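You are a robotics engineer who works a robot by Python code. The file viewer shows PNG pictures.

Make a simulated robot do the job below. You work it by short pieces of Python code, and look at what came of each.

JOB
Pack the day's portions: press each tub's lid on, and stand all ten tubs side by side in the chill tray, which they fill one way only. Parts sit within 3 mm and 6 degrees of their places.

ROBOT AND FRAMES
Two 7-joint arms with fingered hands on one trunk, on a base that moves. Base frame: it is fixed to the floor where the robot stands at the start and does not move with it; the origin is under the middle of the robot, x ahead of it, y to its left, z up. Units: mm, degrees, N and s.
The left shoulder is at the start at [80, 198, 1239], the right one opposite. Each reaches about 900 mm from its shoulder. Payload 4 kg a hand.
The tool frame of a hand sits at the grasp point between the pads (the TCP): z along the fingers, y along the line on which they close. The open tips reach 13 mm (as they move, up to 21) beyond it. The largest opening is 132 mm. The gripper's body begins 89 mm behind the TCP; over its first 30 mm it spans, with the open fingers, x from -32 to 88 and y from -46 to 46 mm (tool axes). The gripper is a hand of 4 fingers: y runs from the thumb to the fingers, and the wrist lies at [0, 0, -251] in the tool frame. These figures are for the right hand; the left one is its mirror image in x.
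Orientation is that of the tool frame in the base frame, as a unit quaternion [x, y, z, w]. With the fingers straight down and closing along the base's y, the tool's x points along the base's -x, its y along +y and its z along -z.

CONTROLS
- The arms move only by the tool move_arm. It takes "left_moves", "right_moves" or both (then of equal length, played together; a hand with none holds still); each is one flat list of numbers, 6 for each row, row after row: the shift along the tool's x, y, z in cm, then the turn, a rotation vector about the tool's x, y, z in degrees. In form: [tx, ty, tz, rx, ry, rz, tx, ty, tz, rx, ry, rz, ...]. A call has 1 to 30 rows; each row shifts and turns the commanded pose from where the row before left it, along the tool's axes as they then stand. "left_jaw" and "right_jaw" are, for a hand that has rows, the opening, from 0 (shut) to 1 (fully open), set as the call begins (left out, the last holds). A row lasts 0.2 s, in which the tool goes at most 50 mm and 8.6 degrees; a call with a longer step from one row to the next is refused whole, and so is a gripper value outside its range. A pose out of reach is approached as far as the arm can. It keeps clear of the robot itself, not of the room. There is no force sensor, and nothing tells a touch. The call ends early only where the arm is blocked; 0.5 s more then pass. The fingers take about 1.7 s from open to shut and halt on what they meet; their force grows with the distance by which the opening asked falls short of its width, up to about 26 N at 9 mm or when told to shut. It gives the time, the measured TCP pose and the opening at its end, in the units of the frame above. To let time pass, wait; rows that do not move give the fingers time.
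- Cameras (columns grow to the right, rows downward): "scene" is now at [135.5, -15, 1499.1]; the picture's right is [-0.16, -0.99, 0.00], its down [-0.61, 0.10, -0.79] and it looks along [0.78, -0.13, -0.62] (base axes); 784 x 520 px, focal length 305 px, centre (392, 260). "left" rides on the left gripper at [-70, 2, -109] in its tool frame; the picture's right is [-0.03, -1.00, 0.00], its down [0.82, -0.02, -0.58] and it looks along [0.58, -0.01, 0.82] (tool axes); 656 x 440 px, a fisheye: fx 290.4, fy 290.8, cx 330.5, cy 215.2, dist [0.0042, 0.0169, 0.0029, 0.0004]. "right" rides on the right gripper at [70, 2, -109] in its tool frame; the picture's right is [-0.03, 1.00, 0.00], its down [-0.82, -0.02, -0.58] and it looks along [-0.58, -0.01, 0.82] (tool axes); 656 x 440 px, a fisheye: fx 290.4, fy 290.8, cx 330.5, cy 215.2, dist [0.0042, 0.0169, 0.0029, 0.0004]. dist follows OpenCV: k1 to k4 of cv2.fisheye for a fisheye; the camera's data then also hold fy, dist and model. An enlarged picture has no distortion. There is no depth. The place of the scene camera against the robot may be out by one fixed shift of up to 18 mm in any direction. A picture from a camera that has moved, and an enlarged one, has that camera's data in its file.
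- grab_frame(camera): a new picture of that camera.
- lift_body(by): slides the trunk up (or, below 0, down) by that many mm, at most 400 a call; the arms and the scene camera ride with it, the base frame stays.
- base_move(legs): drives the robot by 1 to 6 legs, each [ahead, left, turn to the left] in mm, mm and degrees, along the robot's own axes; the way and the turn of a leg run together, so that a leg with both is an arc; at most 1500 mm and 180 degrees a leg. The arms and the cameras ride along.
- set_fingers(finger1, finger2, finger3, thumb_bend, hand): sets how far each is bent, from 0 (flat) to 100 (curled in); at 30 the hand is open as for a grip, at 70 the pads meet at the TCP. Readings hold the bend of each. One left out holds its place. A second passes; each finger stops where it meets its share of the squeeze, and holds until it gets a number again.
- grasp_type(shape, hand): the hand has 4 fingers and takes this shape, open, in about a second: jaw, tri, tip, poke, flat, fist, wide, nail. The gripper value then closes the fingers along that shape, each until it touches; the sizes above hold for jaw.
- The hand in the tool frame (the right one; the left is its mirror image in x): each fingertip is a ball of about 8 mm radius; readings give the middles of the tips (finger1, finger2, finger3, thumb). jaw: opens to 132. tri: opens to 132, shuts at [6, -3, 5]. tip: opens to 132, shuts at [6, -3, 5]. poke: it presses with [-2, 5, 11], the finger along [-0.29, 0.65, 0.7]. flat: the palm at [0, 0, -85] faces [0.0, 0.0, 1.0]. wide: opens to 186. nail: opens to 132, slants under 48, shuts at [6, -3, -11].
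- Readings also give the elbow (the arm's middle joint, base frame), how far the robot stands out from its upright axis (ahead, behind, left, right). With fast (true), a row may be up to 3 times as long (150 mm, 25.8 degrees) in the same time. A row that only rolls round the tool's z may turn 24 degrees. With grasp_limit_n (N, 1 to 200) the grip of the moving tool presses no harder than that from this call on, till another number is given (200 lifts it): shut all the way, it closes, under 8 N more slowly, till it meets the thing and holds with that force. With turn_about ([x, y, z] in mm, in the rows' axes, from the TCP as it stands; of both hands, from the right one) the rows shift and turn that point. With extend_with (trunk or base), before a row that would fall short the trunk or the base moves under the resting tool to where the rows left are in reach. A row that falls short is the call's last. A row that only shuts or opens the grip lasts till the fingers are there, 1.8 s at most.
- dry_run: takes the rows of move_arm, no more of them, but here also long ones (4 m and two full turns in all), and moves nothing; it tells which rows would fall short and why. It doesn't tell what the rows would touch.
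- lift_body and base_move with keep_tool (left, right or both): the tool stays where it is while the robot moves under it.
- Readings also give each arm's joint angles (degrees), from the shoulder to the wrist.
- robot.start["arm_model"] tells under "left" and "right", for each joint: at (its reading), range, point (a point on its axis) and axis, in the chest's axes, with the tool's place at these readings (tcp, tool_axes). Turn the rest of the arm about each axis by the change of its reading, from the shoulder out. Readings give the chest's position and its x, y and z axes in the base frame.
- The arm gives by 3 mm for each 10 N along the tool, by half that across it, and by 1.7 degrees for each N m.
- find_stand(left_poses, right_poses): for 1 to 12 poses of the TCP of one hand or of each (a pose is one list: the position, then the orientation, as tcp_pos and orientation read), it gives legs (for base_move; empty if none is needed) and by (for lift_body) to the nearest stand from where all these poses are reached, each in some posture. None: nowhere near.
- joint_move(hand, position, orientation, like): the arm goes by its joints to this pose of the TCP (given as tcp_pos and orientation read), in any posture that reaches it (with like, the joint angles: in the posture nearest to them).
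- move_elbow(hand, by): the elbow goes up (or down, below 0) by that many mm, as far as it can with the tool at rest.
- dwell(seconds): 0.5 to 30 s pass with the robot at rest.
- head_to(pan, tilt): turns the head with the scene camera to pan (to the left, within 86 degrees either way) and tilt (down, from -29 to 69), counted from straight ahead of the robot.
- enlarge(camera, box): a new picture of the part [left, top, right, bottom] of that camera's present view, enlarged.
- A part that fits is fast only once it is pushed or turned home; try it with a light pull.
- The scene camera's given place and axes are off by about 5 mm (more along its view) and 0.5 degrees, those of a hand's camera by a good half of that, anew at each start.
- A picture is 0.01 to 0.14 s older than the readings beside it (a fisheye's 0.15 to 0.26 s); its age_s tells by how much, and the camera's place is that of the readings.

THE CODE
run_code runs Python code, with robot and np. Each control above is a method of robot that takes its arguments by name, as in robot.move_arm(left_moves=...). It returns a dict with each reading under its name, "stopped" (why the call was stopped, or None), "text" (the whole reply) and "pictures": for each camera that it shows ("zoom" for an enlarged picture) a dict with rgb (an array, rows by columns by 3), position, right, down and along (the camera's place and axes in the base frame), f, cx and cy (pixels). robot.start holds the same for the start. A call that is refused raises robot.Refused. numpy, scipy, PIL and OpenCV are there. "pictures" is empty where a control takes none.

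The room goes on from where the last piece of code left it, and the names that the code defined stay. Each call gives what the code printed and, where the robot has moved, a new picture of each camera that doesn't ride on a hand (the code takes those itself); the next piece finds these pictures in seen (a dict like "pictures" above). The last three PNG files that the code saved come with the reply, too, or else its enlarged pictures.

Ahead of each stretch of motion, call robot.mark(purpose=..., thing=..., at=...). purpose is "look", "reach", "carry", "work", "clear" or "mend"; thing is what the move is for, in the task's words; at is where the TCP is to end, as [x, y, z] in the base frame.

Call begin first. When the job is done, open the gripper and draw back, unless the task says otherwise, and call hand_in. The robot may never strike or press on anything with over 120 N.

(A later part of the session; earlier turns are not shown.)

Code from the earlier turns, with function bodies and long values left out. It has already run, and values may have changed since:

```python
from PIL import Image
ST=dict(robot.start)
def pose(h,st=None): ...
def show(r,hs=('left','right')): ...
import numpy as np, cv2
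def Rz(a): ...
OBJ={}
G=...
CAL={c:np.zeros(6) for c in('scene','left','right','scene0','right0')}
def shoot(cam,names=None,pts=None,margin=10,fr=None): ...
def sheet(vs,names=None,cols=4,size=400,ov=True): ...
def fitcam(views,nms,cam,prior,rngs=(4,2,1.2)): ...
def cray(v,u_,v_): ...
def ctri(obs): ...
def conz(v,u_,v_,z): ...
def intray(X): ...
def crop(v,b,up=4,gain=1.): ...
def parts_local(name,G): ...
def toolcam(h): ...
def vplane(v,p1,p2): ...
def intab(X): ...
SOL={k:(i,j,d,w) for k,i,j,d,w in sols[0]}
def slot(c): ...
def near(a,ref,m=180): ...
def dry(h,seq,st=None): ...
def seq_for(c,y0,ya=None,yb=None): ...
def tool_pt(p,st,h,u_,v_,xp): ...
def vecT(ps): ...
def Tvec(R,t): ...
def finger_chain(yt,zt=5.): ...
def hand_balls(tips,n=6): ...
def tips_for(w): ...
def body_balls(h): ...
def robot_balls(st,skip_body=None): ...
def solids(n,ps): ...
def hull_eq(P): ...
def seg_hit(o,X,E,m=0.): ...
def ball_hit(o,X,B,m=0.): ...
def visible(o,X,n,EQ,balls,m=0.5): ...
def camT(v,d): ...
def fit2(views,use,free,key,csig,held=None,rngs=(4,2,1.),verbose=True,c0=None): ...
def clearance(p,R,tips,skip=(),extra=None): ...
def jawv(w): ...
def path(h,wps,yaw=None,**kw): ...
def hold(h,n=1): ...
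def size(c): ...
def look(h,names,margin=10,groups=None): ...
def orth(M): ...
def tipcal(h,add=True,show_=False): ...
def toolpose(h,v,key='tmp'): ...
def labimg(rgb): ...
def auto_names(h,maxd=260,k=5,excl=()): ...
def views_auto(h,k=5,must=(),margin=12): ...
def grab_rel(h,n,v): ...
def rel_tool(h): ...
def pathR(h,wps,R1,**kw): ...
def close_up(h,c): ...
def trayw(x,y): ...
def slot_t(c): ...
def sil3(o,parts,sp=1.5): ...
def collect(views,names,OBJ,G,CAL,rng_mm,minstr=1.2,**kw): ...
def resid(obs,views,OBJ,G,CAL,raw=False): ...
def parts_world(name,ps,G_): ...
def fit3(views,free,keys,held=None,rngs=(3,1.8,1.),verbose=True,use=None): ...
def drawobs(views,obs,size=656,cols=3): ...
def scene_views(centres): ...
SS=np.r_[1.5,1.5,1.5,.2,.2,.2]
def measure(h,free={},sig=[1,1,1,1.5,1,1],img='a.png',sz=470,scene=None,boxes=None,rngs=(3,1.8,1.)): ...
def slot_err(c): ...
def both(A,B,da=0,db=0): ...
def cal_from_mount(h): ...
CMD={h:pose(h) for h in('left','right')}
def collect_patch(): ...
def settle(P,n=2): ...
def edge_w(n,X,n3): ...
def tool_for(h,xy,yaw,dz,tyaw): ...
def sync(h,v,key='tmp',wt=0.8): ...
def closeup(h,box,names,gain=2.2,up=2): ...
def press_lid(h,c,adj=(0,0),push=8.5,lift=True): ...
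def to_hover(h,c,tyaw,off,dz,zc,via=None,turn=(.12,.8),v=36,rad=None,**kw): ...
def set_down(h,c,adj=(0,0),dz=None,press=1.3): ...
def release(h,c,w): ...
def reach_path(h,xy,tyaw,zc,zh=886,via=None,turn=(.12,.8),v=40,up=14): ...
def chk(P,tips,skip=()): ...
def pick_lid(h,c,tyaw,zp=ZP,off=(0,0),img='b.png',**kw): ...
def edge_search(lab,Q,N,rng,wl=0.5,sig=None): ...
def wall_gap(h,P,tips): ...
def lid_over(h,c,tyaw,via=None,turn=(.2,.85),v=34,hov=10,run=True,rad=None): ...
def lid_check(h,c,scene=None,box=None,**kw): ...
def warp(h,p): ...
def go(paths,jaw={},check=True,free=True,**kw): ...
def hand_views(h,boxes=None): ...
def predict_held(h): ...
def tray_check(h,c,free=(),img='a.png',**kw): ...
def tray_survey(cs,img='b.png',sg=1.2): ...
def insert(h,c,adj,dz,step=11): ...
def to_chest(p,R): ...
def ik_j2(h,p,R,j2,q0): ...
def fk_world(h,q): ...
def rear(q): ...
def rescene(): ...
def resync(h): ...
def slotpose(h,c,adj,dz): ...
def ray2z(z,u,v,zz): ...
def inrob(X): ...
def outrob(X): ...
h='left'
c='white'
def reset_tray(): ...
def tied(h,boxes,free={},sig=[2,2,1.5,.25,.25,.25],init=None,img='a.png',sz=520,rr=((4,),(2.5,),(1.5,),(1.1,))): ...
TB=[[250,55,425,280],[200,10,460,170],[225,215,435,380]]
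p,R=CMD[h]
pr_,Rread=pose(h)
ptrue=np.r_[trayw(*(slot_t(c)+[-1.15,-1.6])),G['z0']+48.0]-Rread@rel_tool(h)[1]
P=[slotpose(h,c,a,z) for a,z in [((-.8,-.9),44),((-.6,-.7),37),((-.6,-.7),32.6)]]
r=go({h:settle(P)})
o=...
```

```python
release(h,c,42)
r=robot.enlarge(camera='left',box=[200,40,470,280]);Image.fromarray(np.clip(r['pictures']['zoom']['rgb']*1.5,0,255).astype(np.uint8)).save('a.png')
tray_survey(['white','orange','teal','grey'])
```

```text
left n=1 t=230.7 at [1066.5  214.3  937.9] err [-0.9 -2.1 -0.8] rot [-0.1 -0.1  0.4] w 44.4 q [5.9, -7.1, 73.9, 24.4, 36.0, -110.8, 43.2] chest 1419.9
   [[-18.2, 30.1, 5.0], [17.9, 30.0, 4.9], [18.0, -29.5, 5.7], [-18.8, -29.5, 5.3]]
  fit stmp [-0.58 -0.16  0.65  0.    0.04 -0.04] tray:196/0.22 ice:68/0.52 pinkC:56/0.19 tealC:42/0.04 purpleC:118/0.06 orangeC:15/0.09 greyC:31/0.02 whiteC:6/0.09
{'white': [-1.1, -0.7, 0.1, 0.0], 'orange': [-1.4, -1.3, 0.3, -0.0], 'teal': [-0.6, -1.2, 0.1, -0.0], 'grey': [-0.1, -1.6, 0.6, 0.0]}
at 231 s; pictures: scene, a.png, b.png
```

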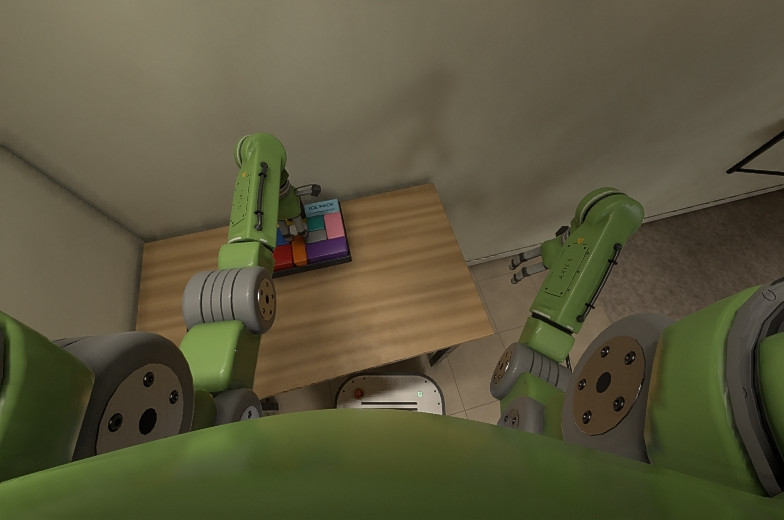

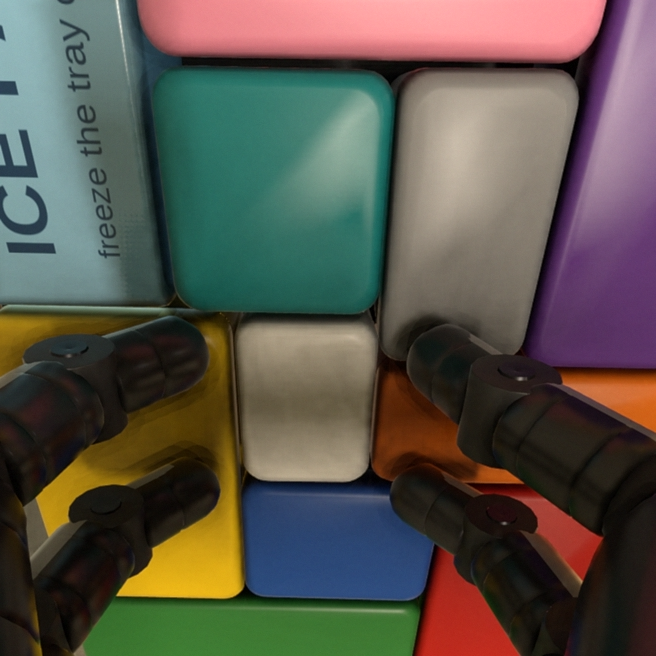

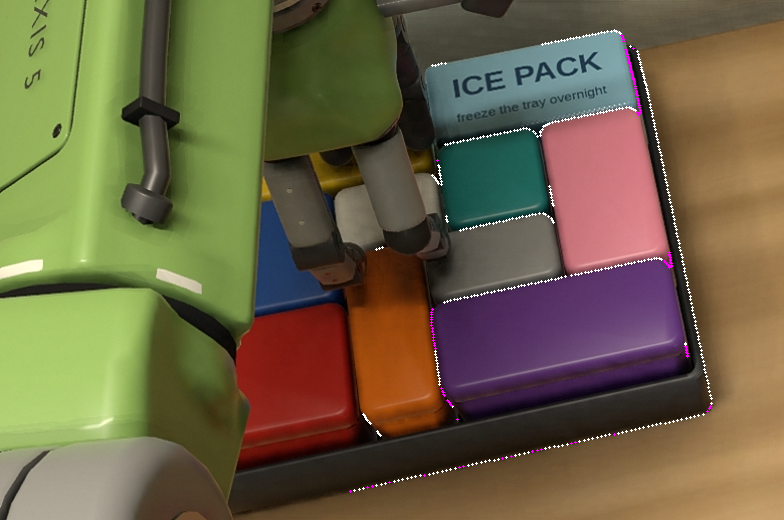

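```python
p,R=CMD[h];end=np.array([1015,470,985.])
robot.mark(purpose='clear',thing='white tub',at=end.tolist())
P=[(p+[0,0,7],R),(p+[0,0,18],R)]
go({h:P})
P=pathR(h,[np.r_[p[:2]+[-8,40],980],end],R,rad=[30],v=40);print(wall_gap(h,P,tips_for(110)))
r=go({h:settle(P,1)},{h:jawv(110)})
reset_tray();OBJ['whiteC']=np.r_[trayw(*(slot_t('white')+[-1,-.6])),83.1,G['tF'],0,0]
sv=scene_views([OBJ['tray']]);ob=fit3(sv,{},{'stmp':np.r_[3,3,2,.2,.2,.2]},rngs=(4,2.5,1.5,1));CAL['scene']=CAL['stmp'].copy()
tray_survey(list(SOL))
Image.fromarray(sv[0]['rgb'].astype(np.uint8)).resize((1176,780),Image.BICUBIC).save('a.png')
```

```text
left n=2 t=231.6 at [1065.8  215.3  956.1] err [-1.6 -1.1 -0.6] rot [-0.2 -0.2  0.4] w 45.5 q [5.9, -8.0, 76.8, 23.7, 36.9, -112.5, 44.1] chest 1424.9
(np.float64(151.7), np.float64(57.4))
 left n=9 t=233.7 at [1013.8  467.2  983.9] err [-1.2 -2.8 -1.1] rot [-0.2 -0.1  0.4] w 109.2 q [40.2, -22.4, 85.8, 35.9, 43.0, -123.1, 15.7] chest 1420.7
  fit stmp [-1.27 -1.43 -1.8  -0.1   0.08 -0.07] tray:238/0.35 ice:119/0.10 yellowC:105/0.19 blueC:73/0.40 pinkC:47/0.05 tealC:47/0.19 purpleC:116/0.07 orangeC:70/0.51 greyC:52/0.06 greenC:122/0.11 redC:110/0.53 whiteC:53/0.51
  fit stmp [-0.35 -0.48  0.56 -0.03  0.03  0.03] tray:239/0.14 ice:117/0.18 yellowC:90/0.05 blueC:63/0.07 pinkC:47/0.04 tealC:53/0.05 purpleC:114/0.04 orangeC:55/0.13 greyC:53/0.02 greenC:118/0.03 redC:118/0.04 whiteC:52/0.08
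{'green': [0.2, -0.2, -0.1, -0.0], 'yellow': [-0.7, 1.5, -0.3, 0.0], 'teal': [-0.5, -0.9, 0.1, 0.0], 'pink': [-0.1, -1.5, 0.7, 0.0], 'blue': [-0.1, 1.3, -0.0, 0.0], 'white': [-1.4, -0.4, 0.3, -0.0], 'orange': [-1.4, -0.7, -0.5, -0.0], 'grey': [-0.1, -1.6, 0.7, 0.0], 'red': [0.5, -0.7, -0.7, 0.0], 'purple': [0.6, -0.1, 0.0, 0.0]}
at 234 s; pictures: scene, b.png, a.png
```

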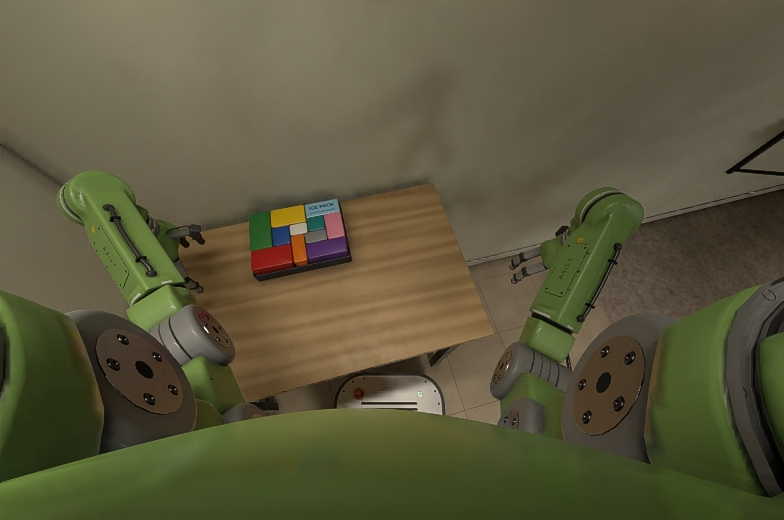

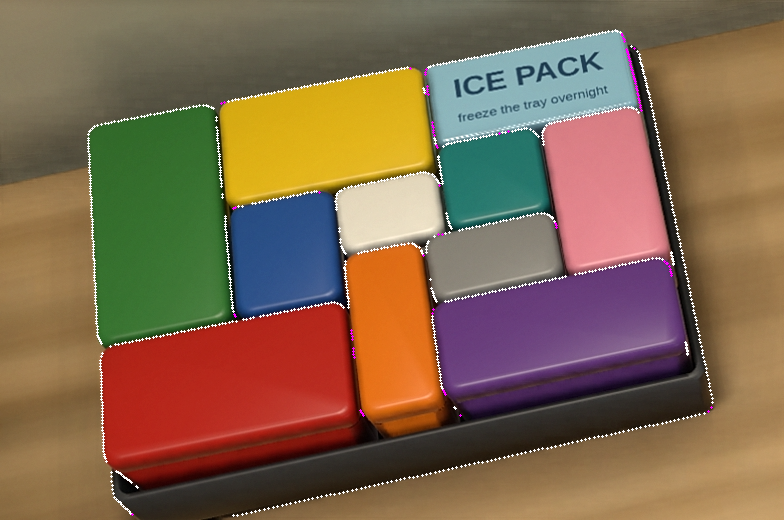

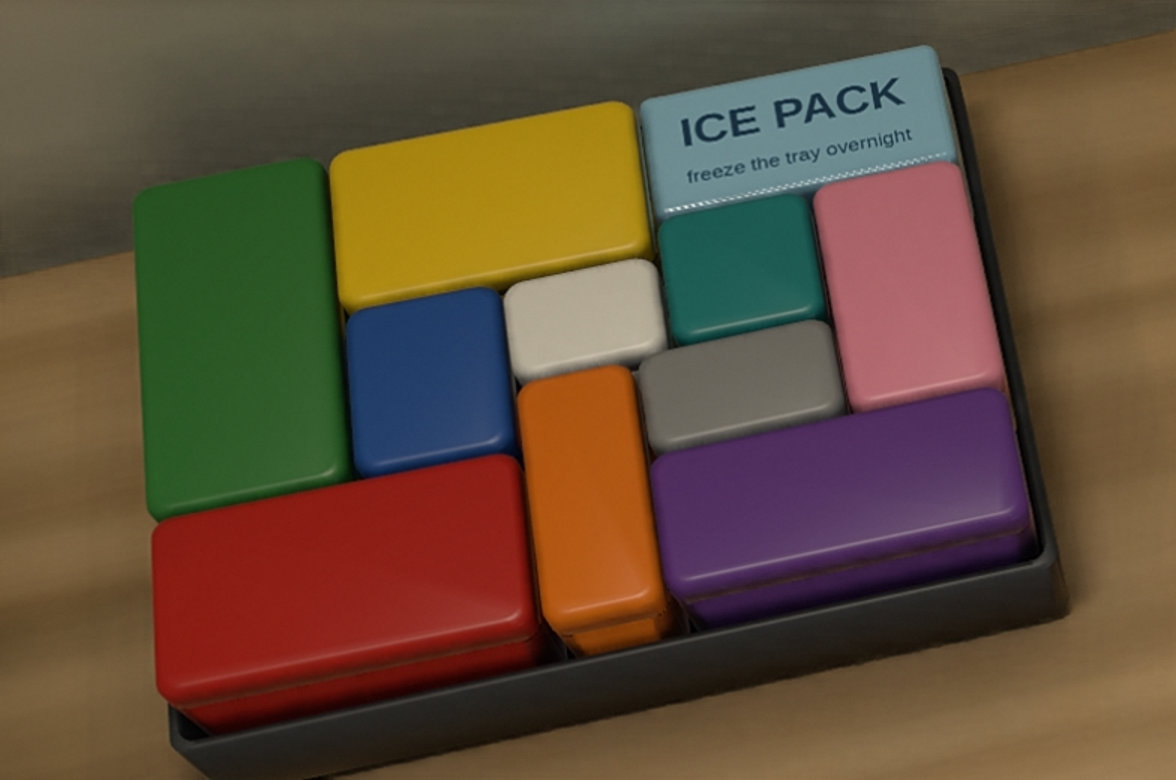

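```python
a=robot.grab_frame(camera='right')['pictures']['right']['rgb'];b=robot.grab_frame(camera='left')['pictures']['left']['rgb']
Image.fromarray(np.hstack([a,b])).save('a.png')
sv=scene_views([OBJ['tray']]);keep={k:OBJ[k].copy() for k in OBJ}
ob=fit3(sv,{k+'C':[.6,.6,.5,2.,1e-3,1e-3] for k in SOL},{'stmp':SS},rngs=(1.5,1,.8))
print({k:slot_err(k).round(1).tolist() for k in SOL});OBJ.update(keep)
show(ST)
```

```text
fit stmp [-0.4  -0.61  0.31 -0.04  0.04  0.06] tray:237/0.13 ice:117/0.17 yellowC:94/0.05 blueC:61/0.05 pinkC:49/0.04 tealC:52/0.05 purpleC:119/0.04 orangeC:86/0.05 greyC:55/0.02 greenC:120/0.03 redC:123/0.03 whiteC:54/0.09
{'green': [0.2, -0.2, -0.1, 0.2], 'yellow': [-0.7, 1.6, -0.3, 0.1], 'teal': [-0.4, -0.9, 0.1, 0.0], 'pink': [-0.1, -1.5, 0.7, 0.0], 'blue': [-0.1, 1.3, -0.0, 0.2], 'white': [-1.4, -0.4, 0.3, 0.1], 'orange': [-1.3, -1.0, 0.1, -0.1], 'grey': [-0.0, -1.6, 0.7, 0.0], 'red': [0.5, -0.7, -0.8, 0.3], 'purple': [0.6, -0.1, 0.0, 0.0]}
t 233.7 stopped None
  left [1013.8  467.2  983.9] yaw -97.38 zax [ 0.001 -0.004 -1.   ] w 109.2 q [40.2, -22.4, 85.8, 35.9, 43.0, -123.1, 15.7]
  right [ 711.1 -313.4  951.4] yaw -22.26 zax [ 0.  0. -1.] w 114.9 q [30.1, -16.3, 41.5, 87.1, 121.1, 146.6, 2.5]
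  base [481.5, 175.9, -20.9] chest [482.5, 174.4, 1420.7]
at 234 s; pictures: a.png
```

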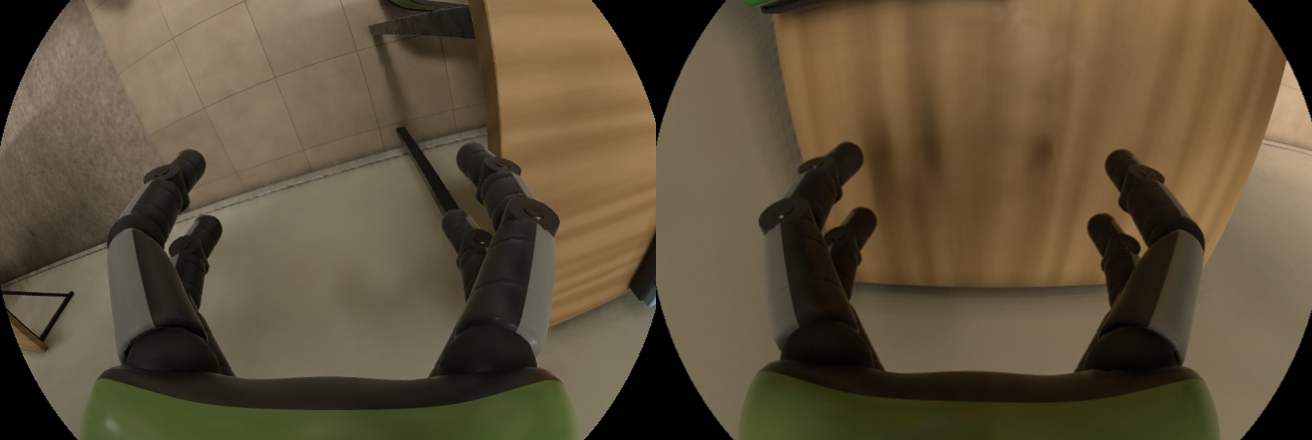

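Request:
hand_in()

```text
Handed in.
```

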